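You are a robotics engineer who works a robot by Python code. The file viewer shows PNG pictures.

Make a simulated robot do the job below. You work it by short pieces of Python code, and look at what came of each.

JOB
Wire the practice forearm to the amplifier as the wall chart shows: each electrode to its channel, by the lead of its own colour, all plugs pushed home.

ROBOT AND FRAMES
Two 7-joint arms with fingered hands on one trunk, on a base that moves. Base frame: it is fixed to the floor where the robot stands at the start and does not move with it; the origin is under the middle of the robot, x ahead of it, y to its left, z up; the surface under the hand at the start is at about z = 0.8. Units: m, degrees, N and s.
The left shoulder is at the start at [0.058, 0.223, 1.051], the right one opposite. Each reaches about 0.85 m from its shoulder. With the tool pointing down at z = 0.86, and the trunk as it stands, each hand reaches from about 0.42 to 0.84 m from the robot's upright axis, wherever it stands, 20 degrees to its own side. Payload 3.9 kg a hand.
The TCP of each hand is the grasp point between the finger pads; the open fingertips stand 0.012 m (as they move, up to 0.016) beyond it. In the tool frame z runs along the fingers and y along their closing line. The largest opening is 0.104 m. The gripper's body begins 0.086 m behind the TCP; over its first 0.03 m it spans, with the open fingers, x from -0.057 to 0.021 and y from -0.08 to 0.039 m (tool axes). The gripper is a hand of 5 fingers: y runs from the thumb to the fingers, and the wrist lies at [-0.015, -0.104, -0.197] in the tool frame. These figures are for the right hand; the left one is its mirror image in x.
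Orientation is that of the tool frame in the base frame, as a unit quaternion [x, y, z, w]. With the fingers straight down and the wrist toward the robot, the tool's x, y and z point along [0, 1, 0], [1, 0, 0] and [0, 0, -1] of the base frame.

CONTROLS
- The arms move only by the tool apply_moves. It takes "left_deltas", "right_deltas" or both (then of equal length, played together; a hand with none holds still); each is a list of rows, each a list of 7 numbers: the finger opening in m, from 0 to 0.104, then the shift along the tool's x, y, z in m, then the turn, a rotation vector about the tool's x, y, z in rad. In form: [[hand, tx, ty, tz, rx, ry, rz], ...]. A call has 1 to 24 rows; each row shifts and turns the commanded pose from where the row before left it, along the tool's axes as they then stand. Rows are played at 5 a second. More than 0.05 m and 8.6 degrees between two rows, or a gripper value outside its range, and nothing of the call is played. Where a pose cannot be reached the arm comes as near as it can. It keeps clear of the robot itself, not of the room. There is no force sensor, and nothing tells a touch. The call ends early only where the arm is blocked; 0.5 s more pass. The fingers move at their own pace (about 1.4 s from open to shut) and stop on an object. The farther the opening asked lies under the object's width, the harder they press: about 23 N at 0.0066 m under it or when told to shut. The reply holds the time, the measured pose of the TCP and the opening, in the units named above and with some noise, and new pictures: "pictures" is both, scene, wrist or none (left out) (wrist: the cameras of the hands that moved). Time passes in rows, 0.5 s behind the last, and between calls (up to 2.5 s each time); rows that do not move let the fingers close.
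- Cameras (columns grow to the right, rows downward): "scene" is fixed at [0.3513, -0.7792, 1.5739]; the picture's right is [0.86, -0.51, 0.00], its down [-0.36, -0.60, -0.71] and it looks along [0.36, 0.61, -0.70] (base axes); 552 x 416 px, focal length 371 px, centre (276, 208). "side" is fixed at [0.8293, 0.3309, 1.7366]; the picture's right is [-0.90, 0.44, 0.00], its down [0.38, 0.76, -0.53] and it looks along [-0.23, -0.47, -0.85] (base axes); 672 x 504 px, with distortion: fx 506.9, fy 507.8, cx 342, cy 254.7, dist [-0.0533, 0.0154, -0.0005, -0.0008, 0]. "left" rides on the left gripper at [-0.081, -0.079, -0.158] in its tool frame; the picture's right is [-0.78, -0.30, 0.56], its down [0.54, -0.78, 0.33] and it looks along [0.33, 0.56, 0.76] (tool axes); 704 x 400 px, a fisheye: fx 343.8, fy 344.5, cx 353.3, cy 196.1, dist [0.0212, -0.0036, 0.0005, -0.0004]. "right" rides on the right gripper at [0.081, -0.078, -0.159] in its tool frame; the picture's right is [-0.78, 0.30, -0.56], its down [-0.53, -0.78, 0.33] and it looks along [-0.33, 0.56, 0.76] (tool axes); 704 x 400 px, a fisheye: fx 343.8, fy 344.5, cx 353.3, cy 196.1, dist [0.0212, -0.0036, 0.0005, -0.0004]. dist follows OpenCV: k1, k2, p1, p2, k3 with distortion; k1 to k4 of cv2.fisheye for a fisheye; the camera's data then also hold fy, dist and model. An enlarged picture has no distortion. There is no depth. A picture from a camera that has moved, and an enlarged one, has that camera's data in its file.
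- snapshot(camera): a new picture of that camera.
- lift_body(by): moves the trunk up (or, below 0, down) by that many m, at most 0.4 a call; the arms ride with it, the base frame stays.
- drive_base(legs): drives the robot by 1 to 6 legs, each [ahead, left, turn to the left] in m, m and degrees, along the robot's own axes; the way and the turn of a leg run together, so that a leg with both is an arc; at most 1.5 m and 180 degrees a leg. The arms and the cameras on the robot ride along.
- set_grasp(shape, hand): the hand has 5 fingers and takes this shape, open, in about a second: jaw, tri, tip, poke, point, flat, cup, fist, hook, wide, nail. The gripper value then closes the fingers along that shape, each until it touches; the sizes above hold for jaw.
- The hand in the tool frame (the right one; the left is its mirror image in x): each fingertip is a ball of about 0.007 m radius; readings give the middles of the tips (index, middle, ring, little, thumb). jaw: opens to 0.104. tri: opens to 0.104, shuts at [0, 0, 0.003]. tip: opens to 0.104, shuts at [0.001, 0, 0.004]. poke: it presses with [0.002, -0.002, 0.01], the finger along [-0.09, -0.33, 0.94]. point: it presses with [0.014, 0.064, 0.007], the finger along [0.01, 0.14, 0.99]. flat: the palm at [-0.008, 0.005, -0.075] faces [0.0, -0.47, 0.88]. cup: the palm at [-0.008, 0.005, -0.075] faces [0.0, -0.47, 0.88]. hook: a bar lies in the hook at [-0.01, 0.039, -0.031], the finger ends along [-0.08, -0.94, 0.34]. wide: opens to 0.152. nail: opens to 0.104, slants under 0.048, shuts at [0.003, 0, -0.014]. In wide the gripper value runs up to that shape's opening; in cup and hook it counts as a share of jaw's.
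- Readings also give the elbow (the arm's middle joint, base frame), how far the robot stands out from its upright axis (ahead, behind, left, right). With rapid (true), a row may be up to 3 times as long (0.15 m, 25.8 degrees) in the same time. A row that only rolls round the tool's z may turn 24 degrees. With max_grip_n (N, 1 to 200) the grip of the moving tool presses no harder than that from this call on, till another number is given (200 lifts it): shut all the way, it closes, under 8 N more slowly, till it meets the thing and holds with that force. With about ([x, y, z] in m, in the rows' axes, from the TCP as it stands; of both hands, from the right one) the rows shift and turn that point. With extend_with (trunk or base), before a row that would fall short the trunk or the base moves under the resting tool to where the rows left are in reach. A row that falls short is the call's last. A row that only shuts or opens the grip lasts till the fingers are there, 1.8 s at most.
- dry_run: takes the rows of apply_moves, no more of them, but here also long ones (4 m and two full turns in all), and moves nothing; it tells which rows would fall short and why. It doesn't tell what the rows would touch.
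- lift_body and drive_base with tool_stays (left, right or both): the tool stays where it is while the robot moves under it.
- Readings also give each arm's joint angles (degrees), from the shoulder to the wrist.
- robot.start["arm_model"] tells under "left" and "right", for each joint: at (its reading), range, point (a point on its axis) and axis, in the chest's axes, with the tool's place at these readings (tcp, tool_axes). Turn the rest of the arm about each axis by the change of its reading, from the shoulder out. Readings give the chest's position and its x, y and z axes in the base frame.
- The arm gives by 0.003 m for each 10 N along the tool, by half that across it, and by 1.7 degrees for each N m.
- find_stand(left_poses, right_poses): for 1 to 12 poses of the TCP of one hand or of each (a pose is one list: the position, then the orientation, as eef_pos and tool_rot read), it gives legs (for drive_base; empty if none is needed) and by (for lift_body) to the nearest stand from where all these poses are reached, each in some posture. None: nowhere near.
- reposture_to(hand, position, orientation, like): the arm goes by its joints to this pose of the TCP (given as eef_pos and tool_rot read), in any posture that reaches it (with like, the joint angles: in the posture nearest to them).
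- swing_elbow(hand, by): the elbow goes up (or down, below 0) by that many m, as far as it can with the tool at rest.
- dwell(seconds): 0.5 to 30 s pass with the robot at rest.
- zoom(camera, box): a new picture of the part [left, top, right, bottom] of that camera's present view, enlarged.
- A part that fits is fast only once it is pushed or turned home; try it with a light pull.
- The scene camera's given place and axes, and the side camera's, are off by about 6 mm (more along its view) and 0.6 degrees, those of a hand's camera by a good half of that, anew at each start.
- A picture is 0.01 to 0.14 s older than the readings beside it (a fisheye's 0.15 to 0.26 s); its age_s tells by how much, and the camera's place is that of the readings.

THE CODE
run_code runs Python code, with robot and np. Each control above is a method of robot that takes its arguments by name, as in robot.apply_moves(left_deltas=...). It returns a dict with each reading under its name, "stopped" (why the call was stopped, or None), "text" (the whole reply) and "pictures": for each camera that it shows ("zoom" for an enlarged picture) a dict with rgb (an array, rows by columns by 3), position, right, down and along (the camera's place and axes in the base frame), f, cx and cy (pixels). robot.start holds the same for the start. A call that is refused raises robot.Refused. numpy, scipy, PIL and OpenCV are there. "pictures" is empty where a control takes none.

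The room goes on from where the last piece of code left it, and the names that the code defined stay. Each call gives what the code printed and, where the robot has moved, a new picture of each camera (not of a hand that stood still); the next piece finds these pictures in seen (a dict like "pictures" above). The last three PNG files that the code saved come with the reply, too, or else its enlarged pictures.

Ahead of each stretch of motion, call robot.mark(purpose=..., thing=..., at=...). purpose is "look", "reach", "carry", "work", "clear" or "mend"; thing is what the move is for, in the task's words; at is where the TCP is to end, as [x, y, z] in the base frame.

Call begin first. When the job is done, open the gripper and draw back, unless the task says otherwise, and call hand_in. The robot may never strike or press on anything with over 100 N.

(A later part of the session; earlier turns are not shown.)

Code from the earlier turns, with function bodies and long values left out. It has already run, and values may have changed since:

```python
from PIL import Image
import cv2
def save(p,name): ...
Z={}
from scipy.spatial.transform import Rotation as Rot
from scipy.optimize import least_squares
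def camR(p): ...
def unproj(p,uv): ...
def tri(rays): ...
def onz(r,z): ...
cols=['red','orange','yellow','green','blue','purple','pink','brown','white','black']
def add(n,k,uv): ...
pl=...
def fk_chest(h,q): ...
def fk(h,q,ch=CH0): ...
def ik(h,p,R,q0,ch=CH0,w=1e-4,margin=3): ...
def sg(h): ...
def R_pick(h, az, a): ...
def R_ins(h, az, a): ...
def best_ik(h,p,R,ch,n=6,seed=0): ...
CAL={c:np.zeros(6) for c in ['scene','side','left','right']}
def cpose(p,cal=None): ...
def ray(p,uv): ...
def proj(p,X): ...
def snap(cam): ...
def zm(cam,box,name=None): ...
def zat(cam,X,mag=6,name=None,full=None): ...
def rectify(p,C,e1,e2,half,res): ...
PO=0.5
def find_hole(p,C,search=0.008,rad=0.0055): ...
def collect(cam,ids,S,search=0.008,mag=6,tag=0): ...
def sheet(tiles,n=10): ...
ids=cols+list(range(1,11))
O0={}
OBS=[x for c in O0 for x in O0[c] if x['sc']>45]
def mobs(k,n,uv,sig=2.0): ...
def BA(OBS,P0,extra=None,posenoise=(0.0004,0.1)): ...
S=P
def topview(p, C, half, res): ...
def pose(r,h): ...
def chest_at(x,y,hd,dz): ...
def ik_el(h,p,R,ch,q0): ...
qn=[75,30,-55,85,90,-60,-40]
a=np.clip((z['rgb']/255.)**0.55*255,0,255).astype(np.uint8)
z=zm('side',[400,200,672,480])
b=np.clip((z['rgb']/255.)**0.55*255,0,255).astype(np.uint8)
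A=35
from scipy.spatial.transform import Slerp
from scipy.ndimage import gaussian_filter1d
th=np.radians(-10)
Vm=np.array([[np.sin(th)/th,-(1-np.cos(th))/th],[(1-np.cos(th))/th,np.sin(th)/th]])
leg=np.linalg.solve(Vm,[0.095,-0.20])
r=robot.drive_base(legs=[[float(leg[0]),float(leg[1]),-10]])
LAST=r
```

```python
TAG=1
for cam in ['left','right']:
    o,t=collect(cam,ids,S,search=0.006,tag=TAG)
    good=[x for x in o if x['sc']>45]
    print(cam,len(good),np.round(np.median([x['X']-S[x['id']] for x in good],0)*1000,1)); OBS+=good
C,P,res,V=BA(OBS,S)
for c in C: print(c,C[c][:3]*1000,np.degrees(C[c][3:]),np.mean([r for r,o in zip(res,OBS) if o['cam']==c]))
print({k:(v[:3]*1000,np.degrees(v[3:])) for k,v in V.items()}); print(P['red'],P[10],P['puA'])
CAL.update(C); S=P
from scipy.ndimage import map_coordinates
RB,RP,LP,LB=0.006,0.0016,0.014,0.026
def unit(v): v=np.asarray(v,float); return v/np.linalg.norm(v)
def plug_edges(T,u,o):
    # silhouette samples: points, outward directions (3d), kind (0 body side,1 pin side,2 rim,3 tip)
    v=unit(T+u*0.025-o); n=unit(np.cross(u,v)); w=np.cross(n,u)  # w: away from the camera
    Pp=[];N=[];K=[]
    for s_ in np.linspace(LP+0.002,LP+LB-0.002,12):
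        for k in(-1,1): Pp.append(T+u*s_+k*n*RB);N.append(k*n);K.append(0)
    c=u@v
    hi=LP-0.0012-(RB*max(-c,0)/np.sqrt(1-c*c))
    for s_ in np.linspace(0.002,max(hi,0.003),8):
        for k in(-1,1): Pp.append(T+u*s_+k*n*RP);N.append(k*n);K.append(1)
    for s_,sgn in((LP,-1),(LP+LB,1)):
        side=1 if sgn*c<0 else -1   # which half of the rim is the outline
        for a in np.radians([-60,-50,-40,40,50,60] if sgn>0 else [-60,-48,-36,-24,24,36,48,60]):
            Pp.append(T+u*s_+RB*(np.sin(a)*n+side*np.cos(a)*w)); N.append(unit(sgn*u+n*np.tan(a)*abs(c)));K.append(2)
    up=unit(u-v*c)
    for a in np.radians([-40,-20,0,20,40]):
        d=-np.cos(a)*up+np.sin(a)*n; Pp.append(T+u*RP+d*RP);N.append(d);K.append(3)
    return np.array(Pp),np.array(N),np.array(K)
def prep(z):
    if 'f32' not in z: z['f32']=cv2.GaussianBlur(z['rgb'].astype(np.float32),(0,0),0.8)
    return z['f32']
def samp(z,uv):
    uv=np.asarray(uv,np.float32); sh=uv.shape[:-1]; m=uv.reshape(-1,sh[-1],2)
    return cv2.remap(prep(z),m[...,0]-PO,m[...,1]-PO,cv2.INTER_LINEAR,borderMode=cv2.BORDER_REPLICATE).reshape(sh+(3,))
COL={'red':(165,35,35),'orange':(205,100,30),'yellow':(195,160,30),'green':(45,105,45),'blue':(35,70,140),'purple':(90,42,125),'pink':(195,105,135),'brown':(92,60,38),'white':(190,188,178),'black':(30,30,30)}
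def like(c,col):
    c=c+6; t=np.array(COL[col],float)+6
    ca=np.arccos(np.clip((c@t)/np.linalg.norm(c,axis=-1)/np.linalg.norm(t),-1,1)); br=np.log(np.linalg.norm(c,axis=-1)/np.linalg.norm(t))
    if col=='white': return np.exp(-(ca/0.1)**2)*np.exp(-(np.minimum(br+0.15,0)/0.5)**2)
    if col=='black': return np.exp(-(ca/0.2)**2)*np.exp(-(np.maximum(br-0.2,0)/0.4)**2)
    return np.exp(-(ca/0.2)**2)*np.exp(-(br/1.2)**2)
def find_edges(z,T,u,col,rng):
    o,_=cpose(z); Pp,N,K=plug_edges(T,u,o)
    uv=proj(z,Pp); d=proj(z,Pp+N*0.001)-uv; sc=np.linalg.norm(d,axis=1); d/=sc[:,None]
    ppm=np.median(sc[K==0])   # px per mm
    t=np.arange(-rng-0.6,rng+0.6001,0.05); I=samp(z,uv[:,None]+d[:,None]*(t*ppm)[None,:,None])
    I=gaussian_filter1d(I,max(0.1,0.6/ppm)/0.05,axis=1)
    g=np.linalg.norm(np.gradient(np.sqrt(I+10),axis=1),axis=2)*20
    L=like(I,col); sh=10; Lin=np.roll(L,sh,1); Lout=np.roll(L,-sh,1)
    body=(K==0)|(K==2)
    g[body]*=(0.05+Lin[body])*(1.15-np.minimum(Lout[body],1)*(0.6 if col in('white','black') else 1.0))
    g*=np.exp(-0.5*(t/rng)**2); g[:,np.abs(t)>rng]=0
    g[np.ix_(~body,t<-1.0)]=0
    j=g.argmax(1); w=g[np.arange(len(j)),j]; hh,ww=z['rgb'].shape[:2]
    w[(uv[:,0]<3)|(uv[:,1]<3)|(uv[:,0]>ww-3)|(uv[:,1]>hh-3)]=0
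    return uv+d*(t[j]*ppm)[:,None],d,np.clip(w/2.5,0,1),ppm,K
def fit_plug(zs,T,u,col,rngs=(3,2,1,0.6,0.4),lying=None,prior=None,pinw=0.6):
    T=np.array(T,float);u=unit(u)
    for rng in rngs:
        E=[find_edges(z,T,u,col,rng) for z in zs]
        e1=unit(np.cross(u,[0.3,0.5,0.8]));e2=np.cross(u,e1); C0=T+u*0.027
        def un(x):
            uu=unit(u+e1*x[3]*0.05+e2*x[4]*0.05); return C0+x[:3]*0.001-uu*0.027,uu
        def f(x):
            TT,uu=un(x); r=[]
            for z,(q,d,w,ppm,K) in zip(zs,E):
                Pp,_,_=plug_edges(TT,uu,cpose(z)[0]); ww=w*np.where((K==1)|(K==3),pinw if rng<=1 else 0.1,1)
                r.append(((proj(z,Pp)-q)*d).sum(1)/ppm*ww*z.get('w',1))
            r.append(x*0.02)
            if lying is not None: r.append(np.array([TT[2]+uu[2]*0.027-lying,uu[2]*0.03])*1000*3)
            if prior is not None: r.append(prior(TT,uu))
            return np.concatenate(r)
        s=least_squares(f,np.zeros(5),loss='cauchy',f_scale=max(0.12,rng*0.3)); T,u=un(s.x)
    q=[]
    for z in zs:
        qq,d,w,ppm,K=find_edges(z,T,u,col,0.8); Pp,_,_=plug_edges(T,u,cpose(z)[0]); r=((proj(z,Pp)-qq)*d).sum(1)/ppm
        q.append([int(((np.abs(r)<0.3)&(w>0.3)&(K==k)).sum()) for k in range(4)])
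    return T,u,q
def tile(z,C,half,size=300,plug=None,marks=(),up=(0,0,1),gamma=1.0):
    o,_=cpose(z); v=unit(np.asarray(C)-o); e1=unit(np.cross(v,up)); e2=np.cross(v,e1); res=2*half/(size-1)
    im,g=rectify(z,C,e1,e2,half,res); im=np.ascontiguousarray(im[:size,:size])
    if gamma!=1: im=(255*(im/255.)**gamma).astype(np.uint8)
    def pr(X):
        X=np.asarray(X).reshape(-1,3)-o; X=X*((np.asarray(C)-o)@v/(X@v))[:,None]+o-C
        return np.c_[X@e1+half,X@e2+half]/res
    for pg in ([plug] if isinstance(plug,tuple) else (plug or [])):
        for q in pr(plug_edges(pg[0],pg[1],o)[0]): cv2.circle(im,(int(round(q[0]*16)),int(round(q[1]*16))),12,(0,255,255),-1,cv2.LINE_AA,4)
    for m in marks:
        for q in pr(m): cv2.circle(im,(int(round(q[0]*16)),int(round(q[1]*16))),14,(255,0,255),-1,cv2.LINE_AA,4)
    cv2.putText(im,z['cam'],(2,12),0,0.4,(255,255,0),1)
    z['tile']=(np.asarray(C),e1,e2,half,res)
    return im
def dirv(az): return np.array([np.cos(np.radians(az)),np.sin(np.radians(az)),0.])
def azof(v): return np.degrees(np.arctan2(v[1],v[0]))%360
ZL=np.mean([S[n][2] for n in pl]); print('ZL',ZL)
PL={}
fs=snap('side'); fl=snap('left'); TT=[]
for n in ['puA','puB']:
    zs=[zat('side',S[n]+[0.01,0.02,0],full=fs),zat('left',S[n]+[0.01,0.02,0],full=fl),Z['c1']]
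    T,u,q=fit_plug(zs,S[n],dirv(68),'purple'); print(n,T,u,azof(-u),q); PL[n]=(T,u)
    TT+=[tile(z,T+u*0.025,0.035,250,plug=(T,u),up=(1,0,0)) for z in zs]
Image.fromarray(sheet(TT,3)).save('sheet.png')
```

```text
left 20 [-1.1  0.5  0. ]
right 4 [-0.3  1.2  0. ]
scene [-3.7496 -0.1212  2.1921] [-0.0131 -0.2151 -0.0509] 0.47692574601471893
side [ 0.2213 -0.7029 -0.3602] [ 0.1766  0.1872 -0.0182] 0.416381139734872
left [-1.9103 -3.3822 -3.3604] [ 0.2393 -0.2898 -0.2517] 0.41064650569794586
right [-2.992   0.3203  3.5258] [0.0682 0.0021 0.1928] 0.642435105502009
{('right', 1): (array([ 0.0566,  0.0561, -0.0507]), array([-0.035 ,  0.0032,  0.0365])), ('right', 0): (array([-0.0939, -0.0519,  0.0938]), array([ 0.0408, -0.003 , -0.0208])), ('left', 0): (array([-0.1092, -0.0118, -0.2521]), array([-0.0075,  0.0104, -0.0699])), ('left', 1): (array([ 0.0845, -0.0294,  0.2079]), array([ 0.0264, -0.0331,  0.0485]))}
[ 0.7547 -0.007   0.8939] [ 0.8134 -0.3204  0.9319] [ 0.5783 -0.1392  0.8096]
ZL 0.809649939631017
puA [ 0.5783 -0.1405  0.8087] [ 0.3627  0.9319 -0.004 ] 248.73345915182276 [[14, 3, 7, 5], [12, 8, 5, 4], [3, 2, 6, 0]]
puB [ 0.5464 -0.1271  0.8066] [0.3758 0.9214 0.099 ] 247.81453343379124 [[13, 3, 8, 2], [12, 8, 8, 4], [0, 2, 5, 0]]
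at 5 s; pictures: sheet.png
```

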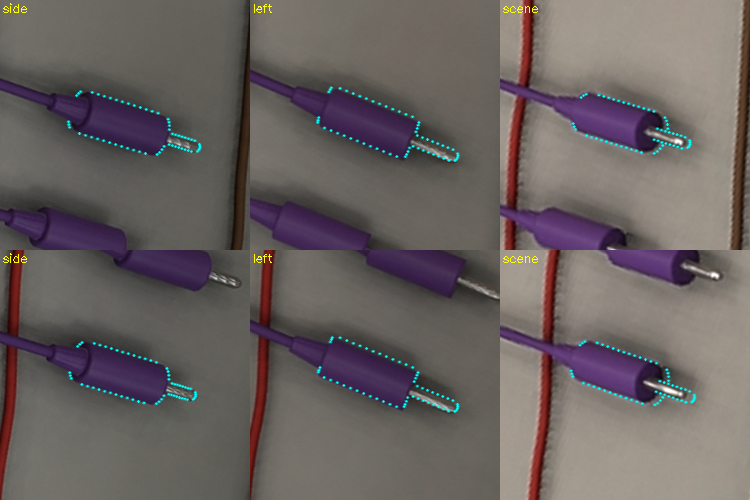

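```python
CMD={h:pose(LAST,h) for h in('left','right')}; GR={'left':0.104,'right':0.104}
def chest(r): return np.array(r['chest position']),np.array(r['chest axes']).T
def plan(start,wps,g0,vmax=0.04,wmax=7.5,blend=0.25,nmin=1,n=None):
    # wps: list of (p,R,grip or None); smooth path, eased ends
    Ps=[start[0]]+[np.asarray(w[0],float) for w in wps]; Rs=Rot.from_matrix(np.array([start[1]]+[w[1] for w in wps])); G=[g0]
    for w in wps: G.append(G[-1] if len(w)<3 or w[2] is None else w[2])
    L=[max(np.linalg.norm(Ps[i+1]-Ps[i])/vmax,np.degrees((Rs[i].inv()*Rs[i+1]).magnitude())/wmax,1e-3 if len(wps)==1 else 1.0) for i in range(len(wps))]
    s=np.r_[0,np.cumsum(L)]; M=400; t=np.linspace(0,s[-1],M); t[-1]=s[-1]
    P=np.array([np.interp(t,s,np.array(Ps)[:,k]) for k in range(3)]).T; Q=Slerp(s,Rs)(t).as_quat()
    for i in range(1,M):
        if Q[i]@Q[i-1]<0: Q[i]*=-1
    if len(wps)>1 and blend>0:
        sg_=min(blend*min(L),1.0)/s[-1]*M
        def sm(X):
            E=np.vstack([2*X[0]-X[:0:-1],X,2*X[-1]-X[-2::-1]]); return gaussian_filter1d(E,sg_,axis=0)[M-1:2*M-1]
        P=sm(P);Q=sm(Q)
    Gt=np.interp(t,s,G)
    N=n or max(nmin,int(np.ceil(s[-1]+(1.2 if s[-1]>2 else 0))))
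    v=np.ones(N)
    if N>=4: v[0]=0.6;v[-1]=0.45;v[-2]=0.85
    f=np.cumsum(v)/v.sum()*(M-1); I=np.arange(M)
    out=[]
    for x in f:
        q=np.array([np.interp(x,I,Q[:,k]) for k in range(4)])
        out.append((np.array([np.interp(x,I,P[:,k]) for k in range(3)]),Rot.from_quat(q/np.linalg.norm(q)).as_matrix(),float(np.interp(x,I,Gt))))
    return out
def rows_of(start,path):
    p,R=start; rows=[]
    for p2,R2,g in path:
        rows.append([float(np.clip(g,0,0.104))]+[float(x) for x in R.T@(p2-p)]+[float(x) for x in Rot.from_matrix(R.T@R2).as_rotvec()]); p,R=p2,R2
    return rows
LOG=[]
def play(paths,dry=False,**kw):
    global LAST,TAG
    N=max(len(v) for v in paths.values())
    paths={h:v+[v[-1]]*(N-len(v)) for h,v in paths.items()}
    k=int(np.ceil(N/24)); cuts=np.linspace(0,N,k+1).round().astype(int)
    for a,b in zip(cuts[:-1],cuts[1:]):
        args={h+'_deltas':rows_of(CMD[h],v[a:b]) for h,v in paths.items()}
        if dry:
            r=robot.dry_run(**args); print(r['text']); return r
        r=robot.apply_moves(**args,**kw); LAST=r; TAG+=1
        for h,v in paths.items():
            CMD[h]=(v[b-1][0],v[b-1][1]); GR[h]=v[b-1][2]
        if r['stopped']:
            print('STOPPED',r['stopped']); print(r['text'])
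            for h in paths: CMD[h]=pose(r,h)
            raise RuntimeError('stopped')
    for h in paths: rep(h)
    return r
def rep(h='left'):
    p,R=pose(LAST,h); LOG.append((LAST['time'],h,p,R,CMD[h]))
    print(h,'t',LAST['time'],'p',p,'err mm',((p-CMD[h][0])*1000).round(1),'deg',np.degrees(Rot.from_matrix(R@CMD[h][1].T).as_rotvec()).round(2),'gap',LAST[h+'_finger_gap'],'q',np.round(LAST[h+'_joint angles']).astype(int),'elbow',np.round(LAST[h+'_elbow'],2))
def go(wps,h='left',dry=False,kw={},**k): return play({h:plan(CMD[h],wps,GR[h],**k)},dry=dry,**kw)
def R_look(az,pitch,roll=0):
    f=dirv(az);a=np.radians(pitch); z=np.cos(a)*f+np.sin(a)*np.array([0,0,-1.]); x=dirv(az+90); y=np.cross(z,x)
    return np.array([x,y,z]).T@Rot.from_euler('z',roll,degrees=True).as_matrix()
def fakecam(h,p,R):
    c=snap(h); p0,R0=pose(LAST,h); Rc=R@R0.T@camR(c); d=dict(c); d['position']=p+R@R0.T@(c['position']-p0); d['right'],d['down'],d['along']=Rc.T; return d
for pr_,az,pt in [([0.66,-0.56,1.0],50,35),([0.66,-0.54,0.99],45,35),([0.64,-0.53,0.99],40,38)]:
    Rr=R_look(az,pt); c=fakecam('right',np.array(pr_),Rr)
    print(c['position'],proj(c,np.array([S['red'],S['black'],S[1],S[10],S['puA']])).round().tolist())
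    q,e,el=ik_el('right',pr_,Rr,chest(LAST),[60,50,-50,100,-130,50,-140]); print(np.round(q),e,el,fk('right',q,chest(LAST))[2][5])
    go([(pr_,Rr)],h='right',dry=True)
```

```text
[ 0.4833 -0.642   1.0263] [[131.0, 137.0], [172.0, 216.0], [179.0, 142.0], [244.0, 215.0], [29.0, 174.0]]
[  83.   53. -100.   61. -161.  -55. -114.] 9.455762814247451e-10 [ 0.2421 -0.7074  1.1201] [ 0.5291 -0.7392  1.0276]
right hand would fall short: row 7, 8, 9, 10, 11, 12 (row 7: joint 7 at its end (1 is at the shoulder); short by 0.023 m and 7.0 degrees; another posture of the arm reaches the last pose; with extend_with the robot looks for a place from which the rows are in reach)
right fingertips at the last pose, as now bent (base frame): [[0.677, -0.528, 1.047], [0.691, -0.538, 1.047], [0.702, -0.551, 1.049], [0.703, -0.573, 1.059], [0.638, -0.584, 0.952]]
[ 0.4768 -0.6063  1.0163] [[115.0, 125.0], [167.0, 211.0], [165.0, 129.0], [241.0, 207.0], [10.0, 168.0]]
[  78.   56.  -93.   71. -161.  -43. -118.] 8.986451649986897e-10 [ 0.2244 -0.7148  1.107 ] [ 0.514  -0.7071  1.0176]
right hand would fall short: row 7, 8, 9, 10, 11 (row 7: joint 7 at its end (1 is at the shoulder); short by 0.009 m and 3.0 degrees; another posture of the arm reaches the last pose; with extend_with the robot looks for a place from which the rows are in reach)
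right fingertips at the last pose, as now bent (base frame): [[0.68, -0.509, 1.037], [0.693, -0.521, 1.037], [0.703, -0.535, 1.039], [0.701, -0.557, 1.049], [0.636, -0.562, 0.942]]
[ 0.453  -0.579   1.0255] [[111.0, 108.0], [175.0, 204.0], [162.0, 111.0], [246.0, 196.0], [8.0, 162.0]]
[  76.   62.  -90.   84. -161.  -30. -119.] 1.0634384419033859e-09 [ 0.1929 -0.7289  1.1105] [ 0.4813 -0.6827  1.0292]
right hand would fall short: row 8 (row 8: joint 7 at its end (1 is at the shoulder); short by 0.019 m and 7.0 degrees; another posture of the arm reaches the last pose; with extend_with the robot looks for a place from which the rows are in reach)
right fingertips at the last pose, as now bent (base frame): [[0.664, -0.5, 1.035], [0.676, -0.512, 1.035], [0.685, -0.527, 1.038], [0.682, -0.549, 1.048], [0.613, -0.551, 0.943]]
at 5 s; pictures: scene, side
```

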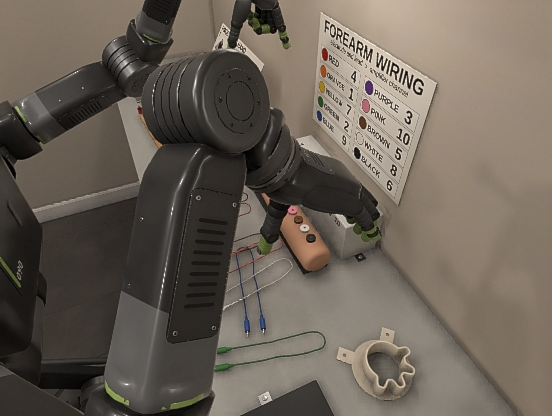

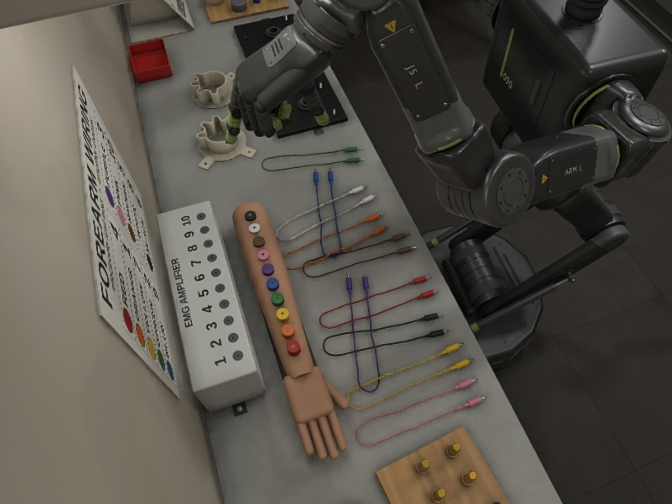

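```python
fsc=snap('scene')
pr_=np.array([0.66,-0.54,1.01]); Rr=R_look(42,42)
c=fakecam('right',pr_,Rr); print(c['position'],proj(c,np.array([S['red'],S['black'],S[1],S[10],S['puA']])).round().tolist())
pts=np.array([[0.006,0.059,0.003],[0,-0.06,0],[0.006,0.007,0.004],[0.01,0.03,-0.07],[0.081,-0.078,-0.159],[-0.015,-0.104,-0.197]])
print(proj(fsc,pr_+pts@Rr.T).round().tolist(),proj(fsc,np.array([S['black'],S[10],S['blA'],S['greenA']])).round().tolist())
for mid in [([0.62,-0.58,1.12],R_look(0,55)),([0.64,-0.57,1.08],R_look(10,45)),([0.62,-0.58,1.12],R_look(10,60))]:
    go([mid,(pr_,Rr)],h='right',dry=True)
A=35
def grasp_pose(T,u,a=None,s=0.027,zc=None):
    a=A if a is None else a
    R=R_pick('left',azof(-u),a); c=T+u*s; c[2]=ZL+0.001 if zc is None else zc
    return c-R@np.array([0,0,0.004]),R
pg,Rg=grasp_pose(*PL['puA']); print(pg)
go([(pg+[0,0,0.045],Rg,0.024)],dry=True)
```

```text
[ 0.477  -0.5936  1.0576] [[114.0, 102.0], [163.0, 201.0], [165.0, 103.0], [237.0, 192.0], [8.0, 158.0]]
[[365.0, 259.0], [354.0, 325.0], [359.0, 287.0], [359.0, 283.0], [291.0, 358.0], [355.0, 414.0]] [[311.0, 237.0], [347.0, 215.0], [264.0, 335.0], [209.0, 370.0]]
every row is in reach
right fingertips at the last pose, as now bent (base frame): [[0.685, -0.507, 1.052], [0.697, -0.519, 1.052], [0.707, -0.533, 1.055], [0.705, -0.555, 1.066], [0.63, -0.564, 0.966]]
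every row is in reach
right fingertips at the last pose, as now bent (base frame): [[0.685, -0.507, 1.052], [0.698, -0.519, 1.052], [0.707, -0.533, 1.055], [0.706, -0.555, 1.066], [0.631, -0.564, 0.966]]
right hand would fall short: row 7, 8, 9, 10, 11 (row 7: joint 7 at its end (1 is at the shoulder); short by 0.009 m and 3.0 degrees; another posture of the arm reaches the last pose; with extend_with the robot looks for a place from which the rows are in reach)
right fingertips at the last pose, as now bent (base frame): [[0.685, -0.507, 1.052], [0.698, -0.519, 1.052], [0.707, -0.533, 1.055], [0.705, -0.555, 1.066], [0.631, -0.565, 0.966]]
[ 0.589  -0.1132  0.8139]
every row is in reach
left fingertips at the last pose, as now bent (base frame): [[0.643, -0.135, 0.857], [0.598, -0.079, 0.892], [0.602, -0.061, 0.889], [0.605, -0.049, 0.888], [0.533, -0.092, 0.857]]
at 5 s; pictures: scene, side
```

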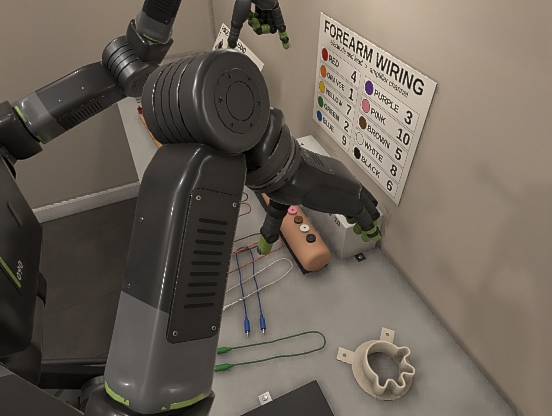

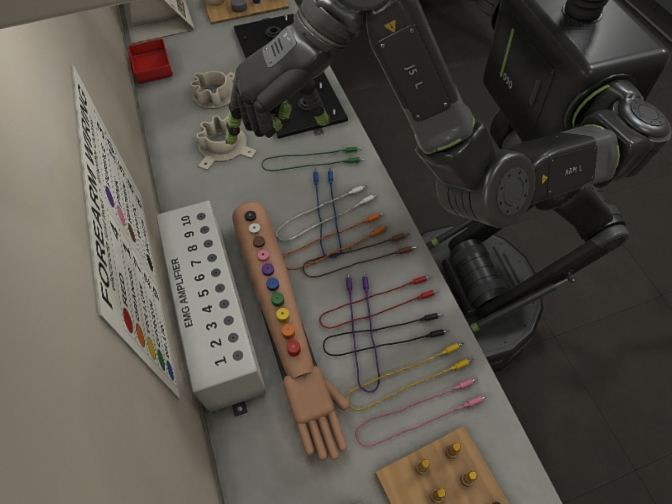

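```python
robot.mark(purpose='reach',thing='purple lead, first plug',at=pg.round(3).tolist())
pL=plan(CMD['left'],[(pg+[0,0,0.045],Rg,0.024)],GR['left'],n=15)
pR=plan(CMD['right'],[([0.64,-0.57,1.08],R_look(10,45),0.05),(pr_,Rr,0.01)],GR['right'],n=15)
r=play({'left':pL,'right':pR}); print(r['left_fingertips'],r['chest position'])
def look(C,cams=('left','right','scene','side'),mag=6):
    return {c:zat(c,C,mag if c!='left' else min(mag,3.2)) for c in cams}
def show(ts,n=4,name='sheet.png'): Image.fromarray(sheet(ts,min(n,len(ts)))).save(name)
C0=pg+[0,0,0.022]; zs=look(C0)
p,R=pose(LAST,'left'); tips=p+np.array(LAST['left_fingertips'])[[0,4]]@R.T
show([tile(z,C0,0.05,350,plug=PL['puA'],marks=[tips]) for z in zs.values()],2)
```

```text
left t 9.9 p [ 0.591  -0.1126  0.8583] err mm [ 2.   0.6 -0.6] deg [-0.07 -0.28 -0.26] gap 0.0241 q [ 29  50 -33 106  71 -52  30] elbow [0.31 0.24 0.97]
right t 9.9 p [ 0.658  -0.5386  1.01  ] err mm [-2.   1.4  0. ] deg [-0.16  0.21  0.15] gap 0.0105 q [ 105   55 -128   78 -140  -38 -125] elbow [ 0.23 -0.71  1.19]
[[0.0001, 0.0176, 0.0041], [0.0089, -0.0028, -0.0463], [0.0258, -0.0074, -0.0552], [0.0366, -0.0077, -0.062], [0.0001, -0.0204, 0.0038]] [0.0797, -0.1973, 1.1613]
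at 10 s; pictures: scene, right, left, side, sheet.png
```

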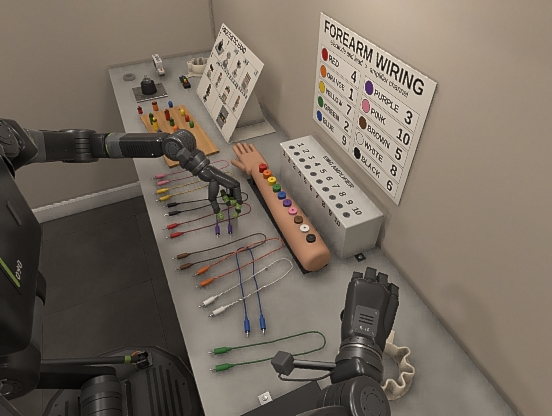

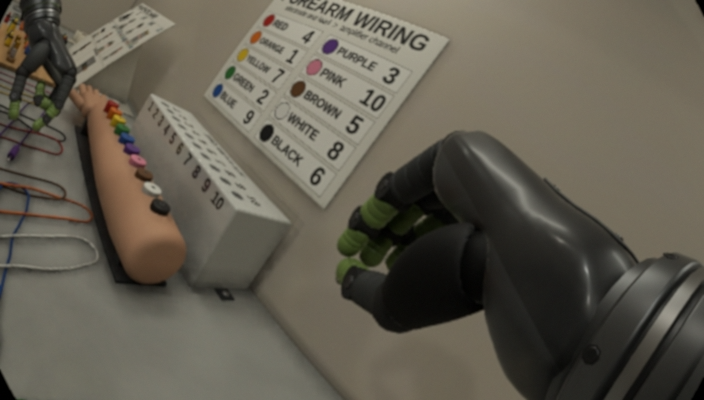

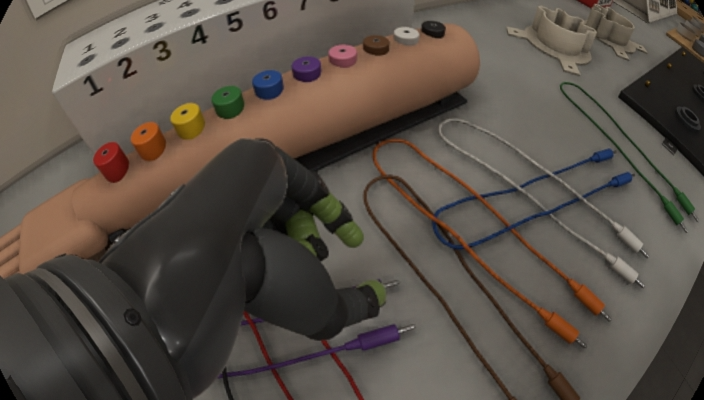

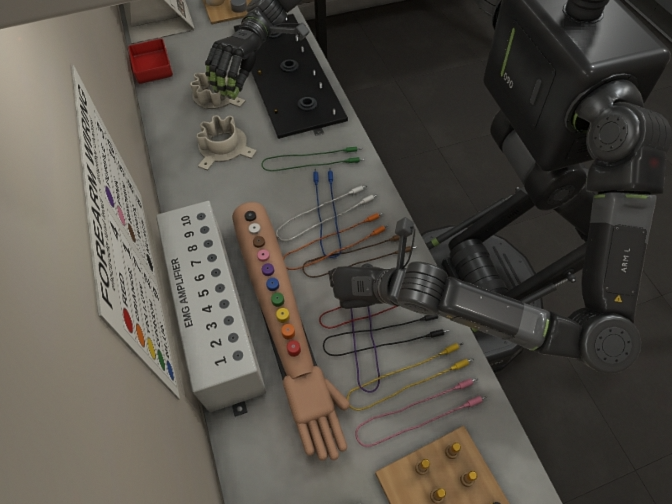

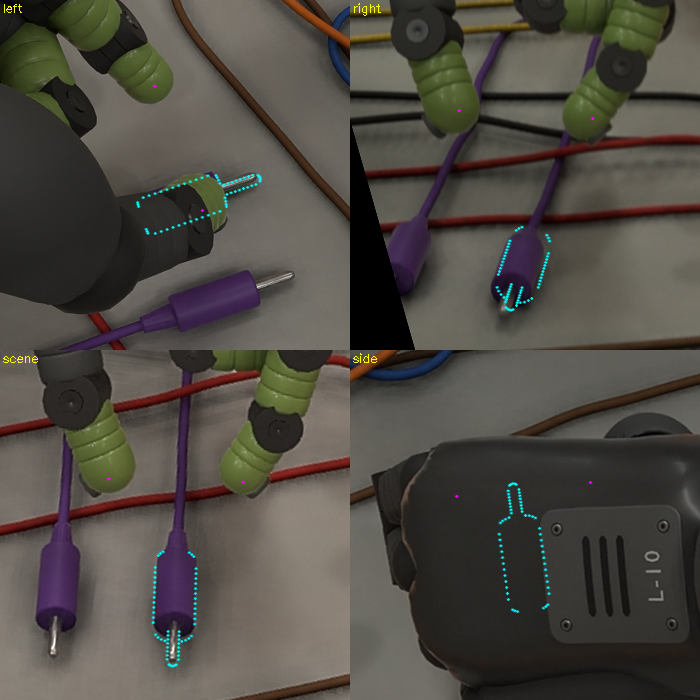

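```python
TT=[]
for cam in ['left','right']:
    o,t=collect(cam,cols if cam=='left' else ids,S,search=0.005,tag=TAG,mag=4 if cam=='left' else 6); TT+=t
    print(cam,[(x['id'],round(x['sc']),((x['X']-S[x['id']])*1000).round(1)[:2].tolist()) for x in o]); O0[cam]=o
Image.fromarray(sheet(TT,10)).save('sheet.png')
zl=zat('left',PL['puB'][0]+PL['puB'][1]*0.02,4); 
show([tile(zl,PL['puB'][0]+PL['puB'][1]*0.025,0.03,600,plug=PL['puB'])],1,'b.png')
```

```text
left [('red', 110, [-1.3, -1.2]), ('orange', 90, [-1.2, -0.7]), ('yellow', 98, [-1.2, -0.2]), ('green', 119, [-1.0, 0.2]), ('blue', 112, [-1.0, 0.6]), ('purple', 103, [-0.9, 1.0]), ('pink', 78, [-0.8, 1.4]), ('brown', 99, [-0.8, 1.9]), ('white', 104, [-0.6, 2.2]), ('black', 122, [-0.5, 2.6])]
right [('red', 2, [-0.8, 1.9]), ('orange', 17, [-1.4, 4.6]), ('yellow', 12, [-2.1, 4.5]), ('green', 9, [1.7, 2.0]), ('blue', 8, [1.5, 3.1]), ('purple', 8, [1.1, 3.8]), ('pink', 9, [-4.9, 0.4]), ('brown', 7, [-1.2, 3.9]), ('white', 16, [0.6, -2.8]), ('black', 10, [-3.7, 0.8]), (1, 2, [0.8, -3.1]), (2, 2, [-4.6, 0.5]), (3, 2, [1.3, -4.7]), (4, 3, [0.4, -3.7]), (5, 2, [-0.2, -1.9]), (6, 3, [-0.5, -2.0]), (7, 4, [-2.2, -0.3]), (8, 4, [1.0, -4.3]), (9, 5, [1.2, -4.8]), (10, 5, [-4.4, 2.3])]
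at 10 s; pictures: sheet.png, b.png
```

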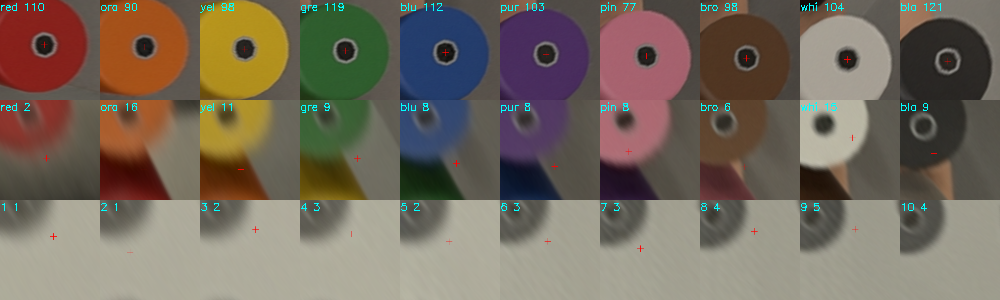

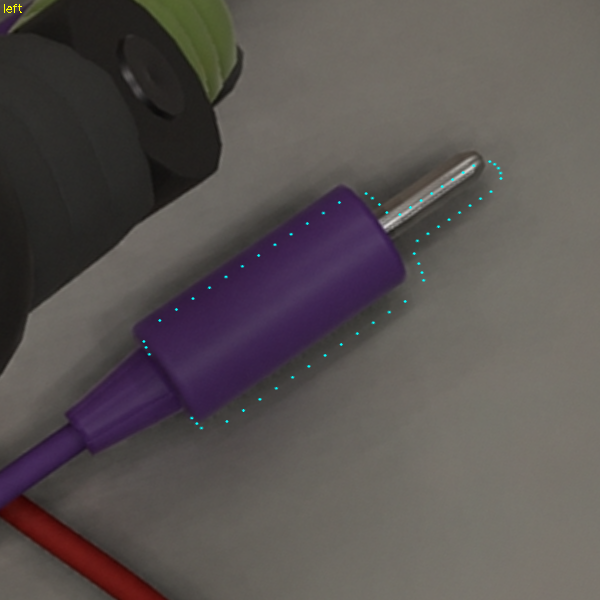

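```python
OBS+=O0['left']
Sx={n:S[n]+([-0.0045,-0.0065,0] if n in cols else [-0.006,-0.008,0]) for n in ids}
o,t=collect('right',ids,Sx,search=0.004,tag=TAG)
print([(x['id'],round(x['sc']),((x['X']-S[x['id']])*1000).round(1)[:2].tolist()) for x in o])
Image.fromarray(sheet(t,10)).save('sheet.png')
OBS+=[dict(x,sig=1.5) for x in o if x['sc']>20]
def refit():
    global S,V
    C,P,res,V=BA(OBS,S)
    for c in C: print(c,(C[c][:3]*1000).round(1),np.degrees(C[c][3:]).round(2),np.mean([r for r,o in zip(res,OBS) if o['cam']==c]).round(2))
    for k in sorted(V): print(k,(V[k][:3]*1000).round(1),np.degrees(V[k][3:]).round(2))
    print(P['red'],P['black'],P[1],P[10],P['puA'])
    CAL.update(C); S=P
refit(); ZL=np.mean([S[n][2] for n in pl]); print(ZL)
```

```text
[('red', 15, [-5.0, -9.0]), ('orange', 23, [-5.2, -8.6]), ('yellow', 36, [-5.4, -8.5]), ('green', 15, [-5.1, -8.4]), ('blue', 22, [-5.3, -8.0]), ('purple', 24, [-5.4, -7.7]), ('pink', 45, [-5.8, -7.2]), ('brown', 43, [-6.3, -6.8]), ('white', 95, [-6.1, -5.9]), ('black', 69, [-6.5, -5.9]), (1, 8, [-7.1, -10.2]), (2, 8, [-7.4, -10.7]), (3, 8, [-7.6, -10.3]), (4, 11, [-8.6, -9.5]), (5, 13, [-8.5, -9.0]), (6, 12, [-8.0, -9.2]), (7, 14, [-3.6, -11.2]), (8, 15, [-4.2, -11.5]), (9, 18, [-8.6, -7.6]), (10, 20, [-8.6, -6.8])]
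scene [-2.2  3.   0.9] [-0.   -0.16 -0.03] 0.47
side [-2.4 -1.9  2.1] [0.2  0.21 0.03] 0.42
left [ 1.2 -4.8 -3.1] [ 0.29 -0.3  -0.22] 0.4
right [0.4 1.8 6.4] [ 0.09 -0.1   0.18] 0.78
('left', 0) [-0.1 -0.2 -0.2] [ 0.01  0.02 -0.09]
('left', 1) [ 0.1 -0.1  0.3] [ 0.08 -0.04  0.03]
('left', 2) [-0.   0.3 -0.1] [-0.07 -0.    0.03]
('right', 0) [-0.3  0.1 -0. ] [-0.01 -0.01  0.  ]
('right', 1) [-0.   0.   0.1] [-0.06  0.02  0.05]
('right', 2) [ 0.3 -0.1  0.1] [ 0.09 -0.03 -0.04]
[ 0.7556 -0.0105  0.8925] [ 0.7207 -0.3135  0.8925] [ 0.8488 -0.0213  0.9305] [ 0.814  -0.3241  0.9305] [ 0.5791 -0.1427  0.8082]
0.808196640150353
at 10 s; pictures: sheet.png
```

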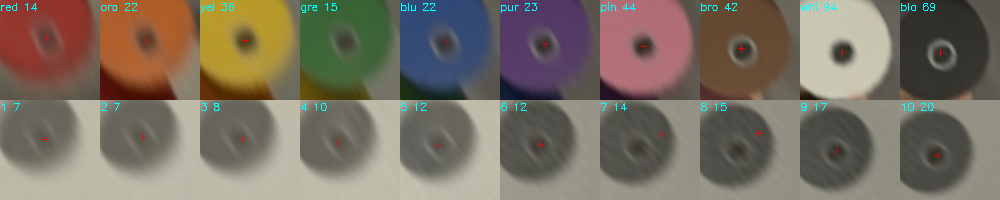

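```python
def circ(z,C,r,n=24):
    o,_=cpose(z); v=unit(C-o); e1=unit(np.cross(v,[0,0,1.])); e2=np.cross(v,e1); a=np.linspace(0,2*np.pi,n,endpoint=False)
    return C+r*(np.cos(a)[:,None]*e1+np.sin(a)[:,None]*e2)
p,R=pose(LAST,'left'); tips=p+np.array(LAST['left_fingertips'])[[0,4]]@R.T
zs=look(p,cams=('left','right','scene'))
show([tile(z,t,0.015,300,marks=[circ(z,t,0.007),t]) for t in tips for z in zs.values()],3)
```

```text
at 10 s; pictures: sheet.png
```

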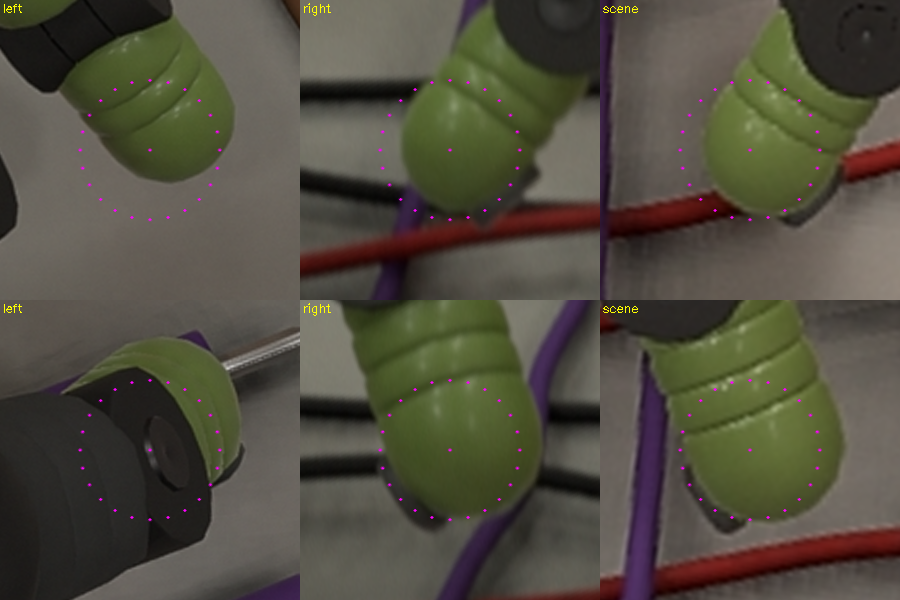

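```python
KNOWN={}
def tile_uv(z,C,half,size,ij,up=(0,0,1)):
    o,_=cpose(z); v=unit(np.asarray(C)-o); e1=unit(np.cross(v,up)); e2=np.cross(v,e1); res=2*half/(size-1)
    return proj(z,np.asarray(C)+(ij[0]*res-half)*e1+(ij[1]*res-half)*e2)
def addobs(z,n,uv,sig=1.0,tag=None): OBS.append(dict(cam=z['cam'],id=n,o=np.array(z['position']),R=camR(z),d=unproj(z,uv),tag=TAG if tag is None else tag,sig=sig))
clicks={0:{'left':(168,113),'right':(170,143),'scene':(172,148)},1:{'left':(168,112),'right':(165,142),'scene':(167,145)}}
for i in (0,1):
    n='tip%d_%d'%(i,TAG); KNOWN[n]=tips[i].copy(); S[n]=tips[i].copy()
    for c,ij in clicks[i].items(): addobs(zs[c],n,tile_uv(zs[c],tips[i],0.015,300,ij),sig={'left':5 if i==0 else 10,'right':2,'scene':1.5}[c])
def extra(P,C): return np.concatenate([(P[n]-KNOWN[n])/0.0007 for n in KNOWN]+[np.array([(np.linalg.norm(P['red']-P['black'])-0.306)/0.0003])])
def refit(verbose=True):
    global S,V
    C,P,res,V=BA(OBS,S,extra)
    for c in C: print(c,(C[c][:3]*1000).round(1),np.degrees(C[c][3:]).round(2),np.mean([r for r,o in zip(res,OBS) if o['cam']==c]).round(2))
    if verbose:
        for k in sorted(V): print(k,(V[k][:3]*1000).round(1),np.degrees(V[k][3:]).round(2))
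        for n in KNOWN: print(n,((P[n]-KNOWN[n])*1000).round(1))
    print(P['red'],P['black'],P[1],P[10],P['puA'])
    CAL.update(C); S=P
refit(); ZL=np.mean([S[n][2] for n in pl]); print(ZL)
TT=[]
for n in ['puA','puB']:
    zz=[zat(c,S[n]+[0.01,0.02,0],4 if c=='left' else 6) for c in ('left','scene')]
    T,u,q=fit_plug(zz,S[n],dirv(68),'purple',rngs=(1.5,1,0.6,0.4),lying=ZL); print(n,T,u,azof(-u),q); PL[n]=(T,u)
    TT+=[tile(z,T+u*0.025,0.03,400,plug=(T,u),up=(1,0,0)) for z in zz]
show(TT,2)
```

```text
scene [-3.9  3.5  0.2] [ 0.01 -0.16 -0.09] 0.45
side [-0.1  0.4 -0.1] [ 0.19  0.19 -0.01] 0.43
left [ 0.1 -1.9 -3.1] [ 0.3  -0.34 -0.26] 0.43
right [-1.5  2.2  5.6] [ 0.11 -0.12  0.16] 0.79
('left', 0) [-0.1 -0.1 -0. ] [-0.03 -0.02 -0.09]
('left', 1) [ 0.2 -0.2  0.3] [ 0.12 -0.02  0.01]
('left', 2) [-0.1  0.4 -0.3] [-0.06  0.01  0.05]
('right', 0) [-0.5  0.1 -0.1] [ 0.01 -0.04 -0.01]
('right', 1) [0.1 0.1 0. ] [-0.07  0.06  0.04]
('right', 2) [ 0.4 -0.1  0.1] [ 0.08 -0.02 -0.02]
tip0_2 [ 0.2 -0.4 -0.1]
tip1_2 [-0.2 -0.3  0.1]
[ 0.7551 -0.0077  0.8905] [ 0.7203 -0.3117  0.8904] [ 0.8485 -0.0184  0.9286] [ 0.8138 -0.3222  0.9286] [ 0.5781 -0.1404  0.8057]
0.8056953750607636
puA [ 0.5781 -0.1416  0.8057] [0.3817 0.9243 0.0001] 247.56275816772845 [[2, 5, 3, 3], [12, 3, 3, 4]]
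puB [ 0.5471 -0.1286  0.8057] [0.3573 0.934  0.0001] 249.0627959498174 [[15, 9, 10, 2], [12, 10, 6, 4]]
at 10 s; pictures: sheet.png
```

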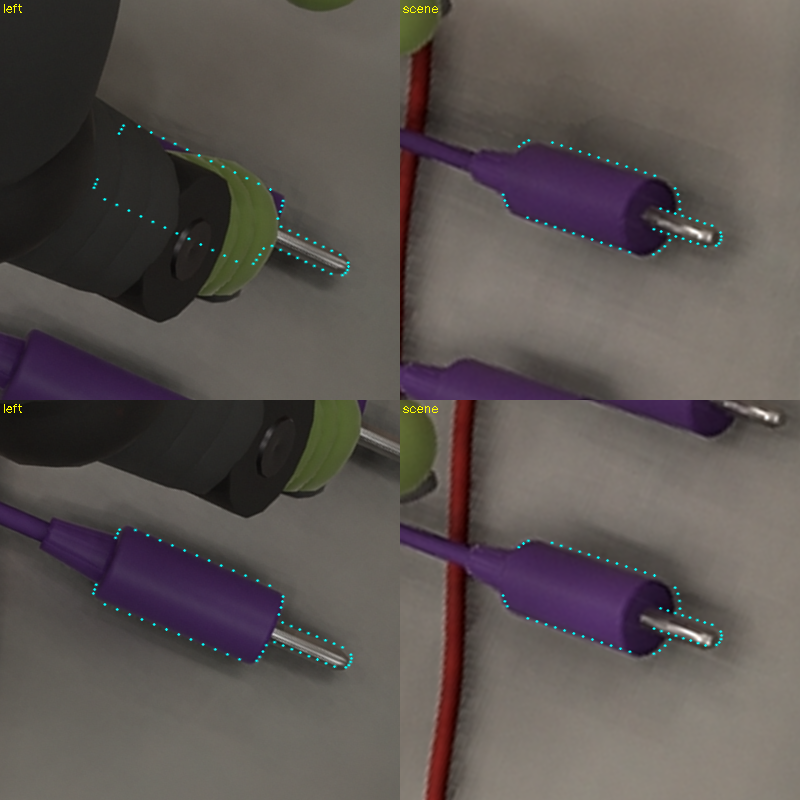

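```python
LP=0.013; RP=0.0015
def sync(h='left'): CMD[h]=pose(LAST,h)
def grasp_pose(T,u,a=None,s=0.026,zc=0.8078):
    a=A if a is None else a
    R=R_pick('left',azof(-u),a); c=T+u*s; c[2]=zc
    return c-R@np.array([0,-0.0008,0.004]),R
T,u=PL['puA']; T=T+u*0.001
pg,Rg=grasp_pose(T,u); print(pg)
sync(); r=go([(pg,Rg,0.024)],n=5); print(r['left_fingertips'])
def tipsw():
    p,R=pose(LAST,'left'); return p+np.array(LAST['left_fingertips'])[[0,4]]@R.T
print(tipsw())
C0=T+u*0.024; zs=look(C0,cams=('left','right','scene'))
show([tile(z,C0,0.035,350,marks=[tipsw()]) for z in zs.values()],3)
```

```text
[ 0.5901 -0.1148  0.8111]
left t 11.3 p [ 0.5883 -0.1141  0.8137] err mm [-1.8  0.7  2.6] deg [-0.09 -0.11  0.33] gap 0.0241 q [ 26  48 -34 102  70 -48  25] elbow [0.3  0.23 0.96]
[[0.0001, 0.0176, 0.0041], [0.0089, -0.0028, -0.0463], [0.0258, -0.0074, -0.0552], [0.0366, -0.0077, -0.062], [-0.0015, -0.0202, 0.0022]]
[[ 0.6038 -0.1228  0.8103]
 [ 0.5686 -0.1088  0.8127]]
at 11 s; pictures: scene, left, side, sheet.png
```

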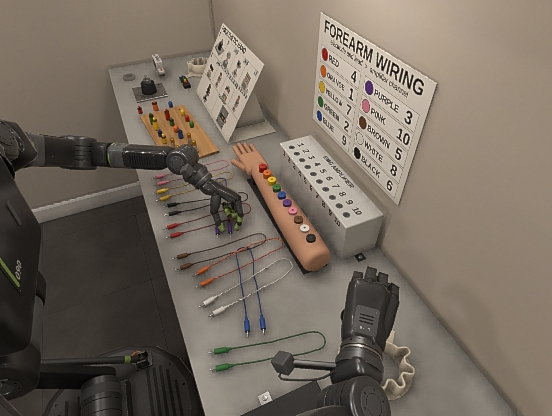

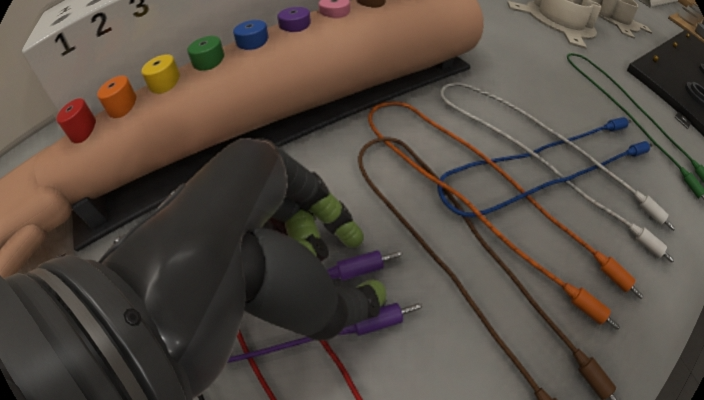

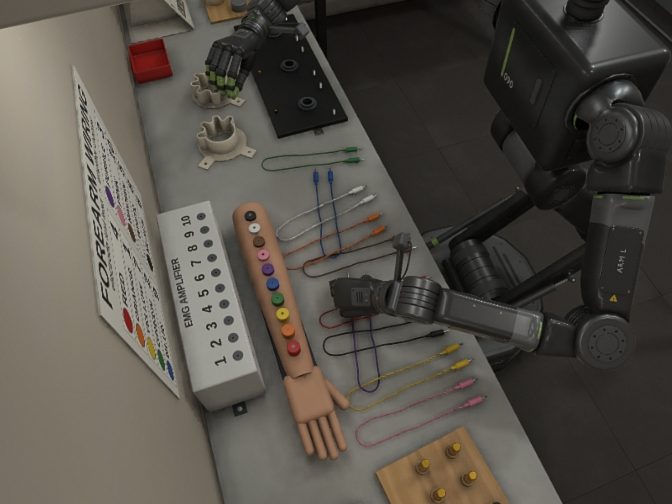

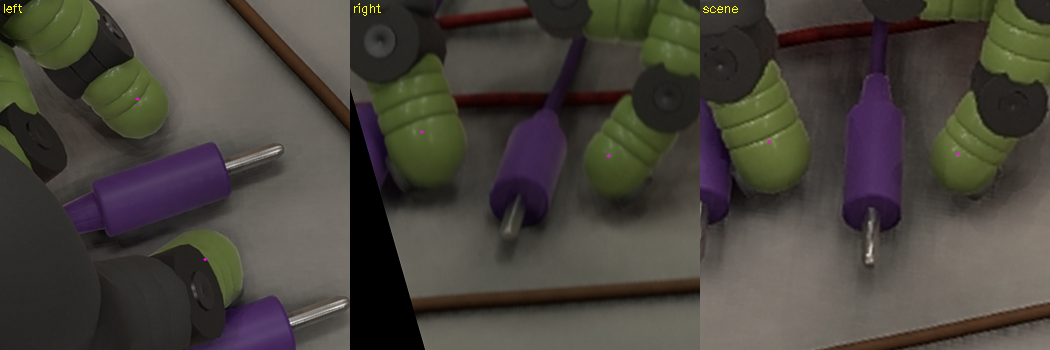

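```python
def mount(h,pic,r):
    p,R=pose(r,h); return R.T@(np.array(pic['position'])-p),R.T@camR(pic)
print(mount('left',robot.start['pictures']['left'],robot.start))
print(mount('left',zs['left'],LAST)); print(mount('left',seen['left'],LAST)); print(mount('left',snap('left'),LAST))
print(seen['left']['position'],zs['left']['position'],zs['left']['age_s'])
r=robot.dry_run(left_deltas=[[0.024,0,0,0,0,0,0]]); print(r['text'])
```

```text
(array([-0.0809, -0.0816, -0.158 ]), array([[-0.7748,  0.5368,  0.334 ],
       [-0.2977, -0.7758,  0.5563],
       [ 0.5577,  0.3316,  0.7609]]))
(array([-0.0791, -0.0795, -0.157 ]), array([[-0.7769,  0.5341,  0.3335],
       [-0.2961, -0.7773,  0.5551],
       [ 0.5557,  0.3325,  0.762 ]]))
(array([-0.0791, -0.0795, -0.157 ]), array([[-0.7769,  0.5341,  0.3335],
       [-0.2961, -0.7773,  0.5551],
       [ 0.5557,  0.3325,  0.762 ]]))
(array([-0.0791, -0.0795, -0.157 ]), array([[-0.7769,  0.5341,  0.3335],
       [-0.2961, -0.7773,  0.5551],
       [ 0.5557,  0.3325,  0.762 ]]))
[ 0.5238 -0.0605  0.9875] [ 0.5238 -0.0605  0.9875] 0.196
every row is in reach
left fingertips at the last pose, as now bent (base frame): [[0.604, -0.124, 0.808], [0.599, -0.082, 0.845], [0.602, -0.064, 0.842], [0.606, -0.051, 0.841], [0.569, -0.109, 0.809]]
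at 11 s; pictures: scene, side
```

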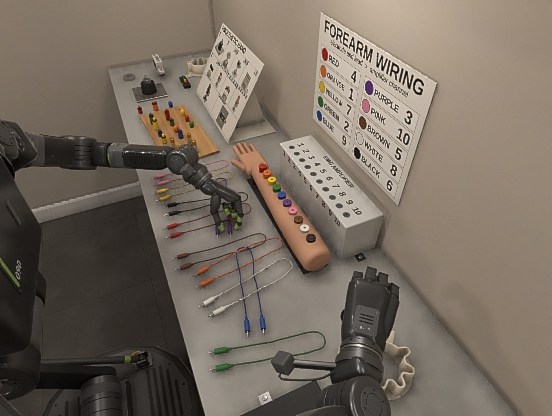

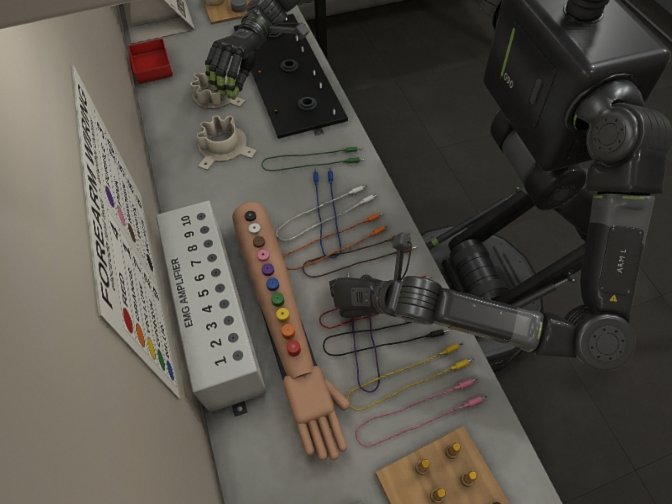

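```python
print(LAST['right_eef_pos'],LAST['right_tool_rot'],zs['right']['position'],zs['right']['along'])
print(mount('right',zs['right'],LAST)[0],mount('right',robot.start['pictures']['right'],robot.start)[0])
for t,h,p,R,c in LOG:
    oo=[o for o in OBS if o['cam']==h and o['tag']==2][0]
    print(t,h,p,oo['o'],R.T@(oo['o']-p),np.degrees(Rot.from_matrix(R.T@oo['R']).as_rotvec()))
print(np.degrees(Rot.from_matrix(mount('left',zs['left'],LAST)[1]).as_rotvec()),np.degrees(Rot.from_matrix(mount('left',robot.start['pictures']['left'],robot.start)[1]).as_rotvec()))
print(LAST['text'])
p,R,_=fk('left',LAST['left_joint angles'],chest(LAST)); print(p)
o,t=collect('left',cols,S,search=0.005,tag=TAG,mag=4)
print([(x['id'],round(x['sc']),((x['X']-S[x['id']])*1000).round(1)[:2].tolist()) for x in o]); O0['left']=o
show([tile(z,C0,0.035,350,plug=(T,u)) for z in zs.values()],3)
```

```text
[0.6594, -0.539, 1.0123] [0.371, 0.836, 0.37, 0.165] [ 0.4765 -0.5918  1.0604] [ 0.9198  0.38   -0.0986]
[ 0.0834 -0.0793 -0.1591] [ 0.0842 -0.0778 -0.1596]
9.9 left [ 0.591  -0.1126  0.8583] [ 0.5258 -0.0607  1.0346] [-0.0813 -0.0788 -0.1588] [ -38.4728  -38.4284 -143.7836]
9.9 right [ 0.658  -0.5386  1.01  ] [ 0.4769 -0.5909  1.0584] [ 0.0828 -0.0781 -0.1579] [-38.6763  38.6047 143.5664]
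11.3 left [ 0.5883 -0.1141  0.8137] [ 0.5258 -0.0607  1.0346] [-0.1057 -0.0775 -0.1959] [ -38.9254  -38.9246 -144.0186]
[ -38.5301  -38.4553 -143.6815] [ -38.6357  -38.4692 -143.4788]
time: 11.3
left_eef_pos: [0.5883, -0.1141, 0.8137]
left_tool_rot: [0.791, 0.532, -0.249, 0.169]
left_finger_gap: 0.0241
left_shape: tip
left_fingertips: [[0.0001, 0.0176, 0.0041], [0.0089, -0.0028, -0.0463], [0.0258, -0.0074, -0.0552], [0.0366, -0.0077, -0.062], [-0.0015, -0.0202, 0.0022]]
left_joint angles: [26.0, 47.9, -34.3, 101.9, 70.2, -47.6, 24.9]
left_elbow: [0.3002, 0.2294, 0.9565]
right_eef_pos: [0.6594, -0.539, 1.0123]
right_tool_rot: [0.371, 0.836, 0.37, 0.165]
right_finger_gap: 0.0104
right_shape: jaw
right_fingertips: [[0.0058, 0.0119, 0.0046], [-0.0113, 0.0121, 0.0044], [-0.0271, 0.0127, 0.001], [-0.043, 0.0145, -0.0125], [0.0002, -0.0131, 0.0029]]
right_joint angles: [105.4, 54.9, -128.0, 78.2, -140.5, -38.5, -125.2]
right_elbow: [0.2328, -0.7121, 1.1894]
left joints allow a turn about the tool's z of: [170.0, -160.0]
trunk travel left (down, up): [-0.276, 0.116]
robot x, y, heading: [0.0924, -0.2008, -9.8]
stands out: [0.66, 0.38, 0.539, 0.556]
chest position: [0.0793, -0.1973, 1.1613]
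chest axes: [[0.9838, -0.1723, -0.0499], [0.1725, 0.985, 0.0003], [0.0491, -0.0089, 0.9988]]
[ 0.5859 -0.1143  0.8131]
[('red', 56, [-3.9, 0.6]), ('orange', 54, [-4.3, 1.2]), ('yellow', 69, [-4.2, 1.8]), ('green', 37, [-3.5, 2.3]), ('blue', 38, [-3.6, 3.1]), ('purple', 32, [-3.3, 3.7])]
at 11 s; pictures: sheet.png
```

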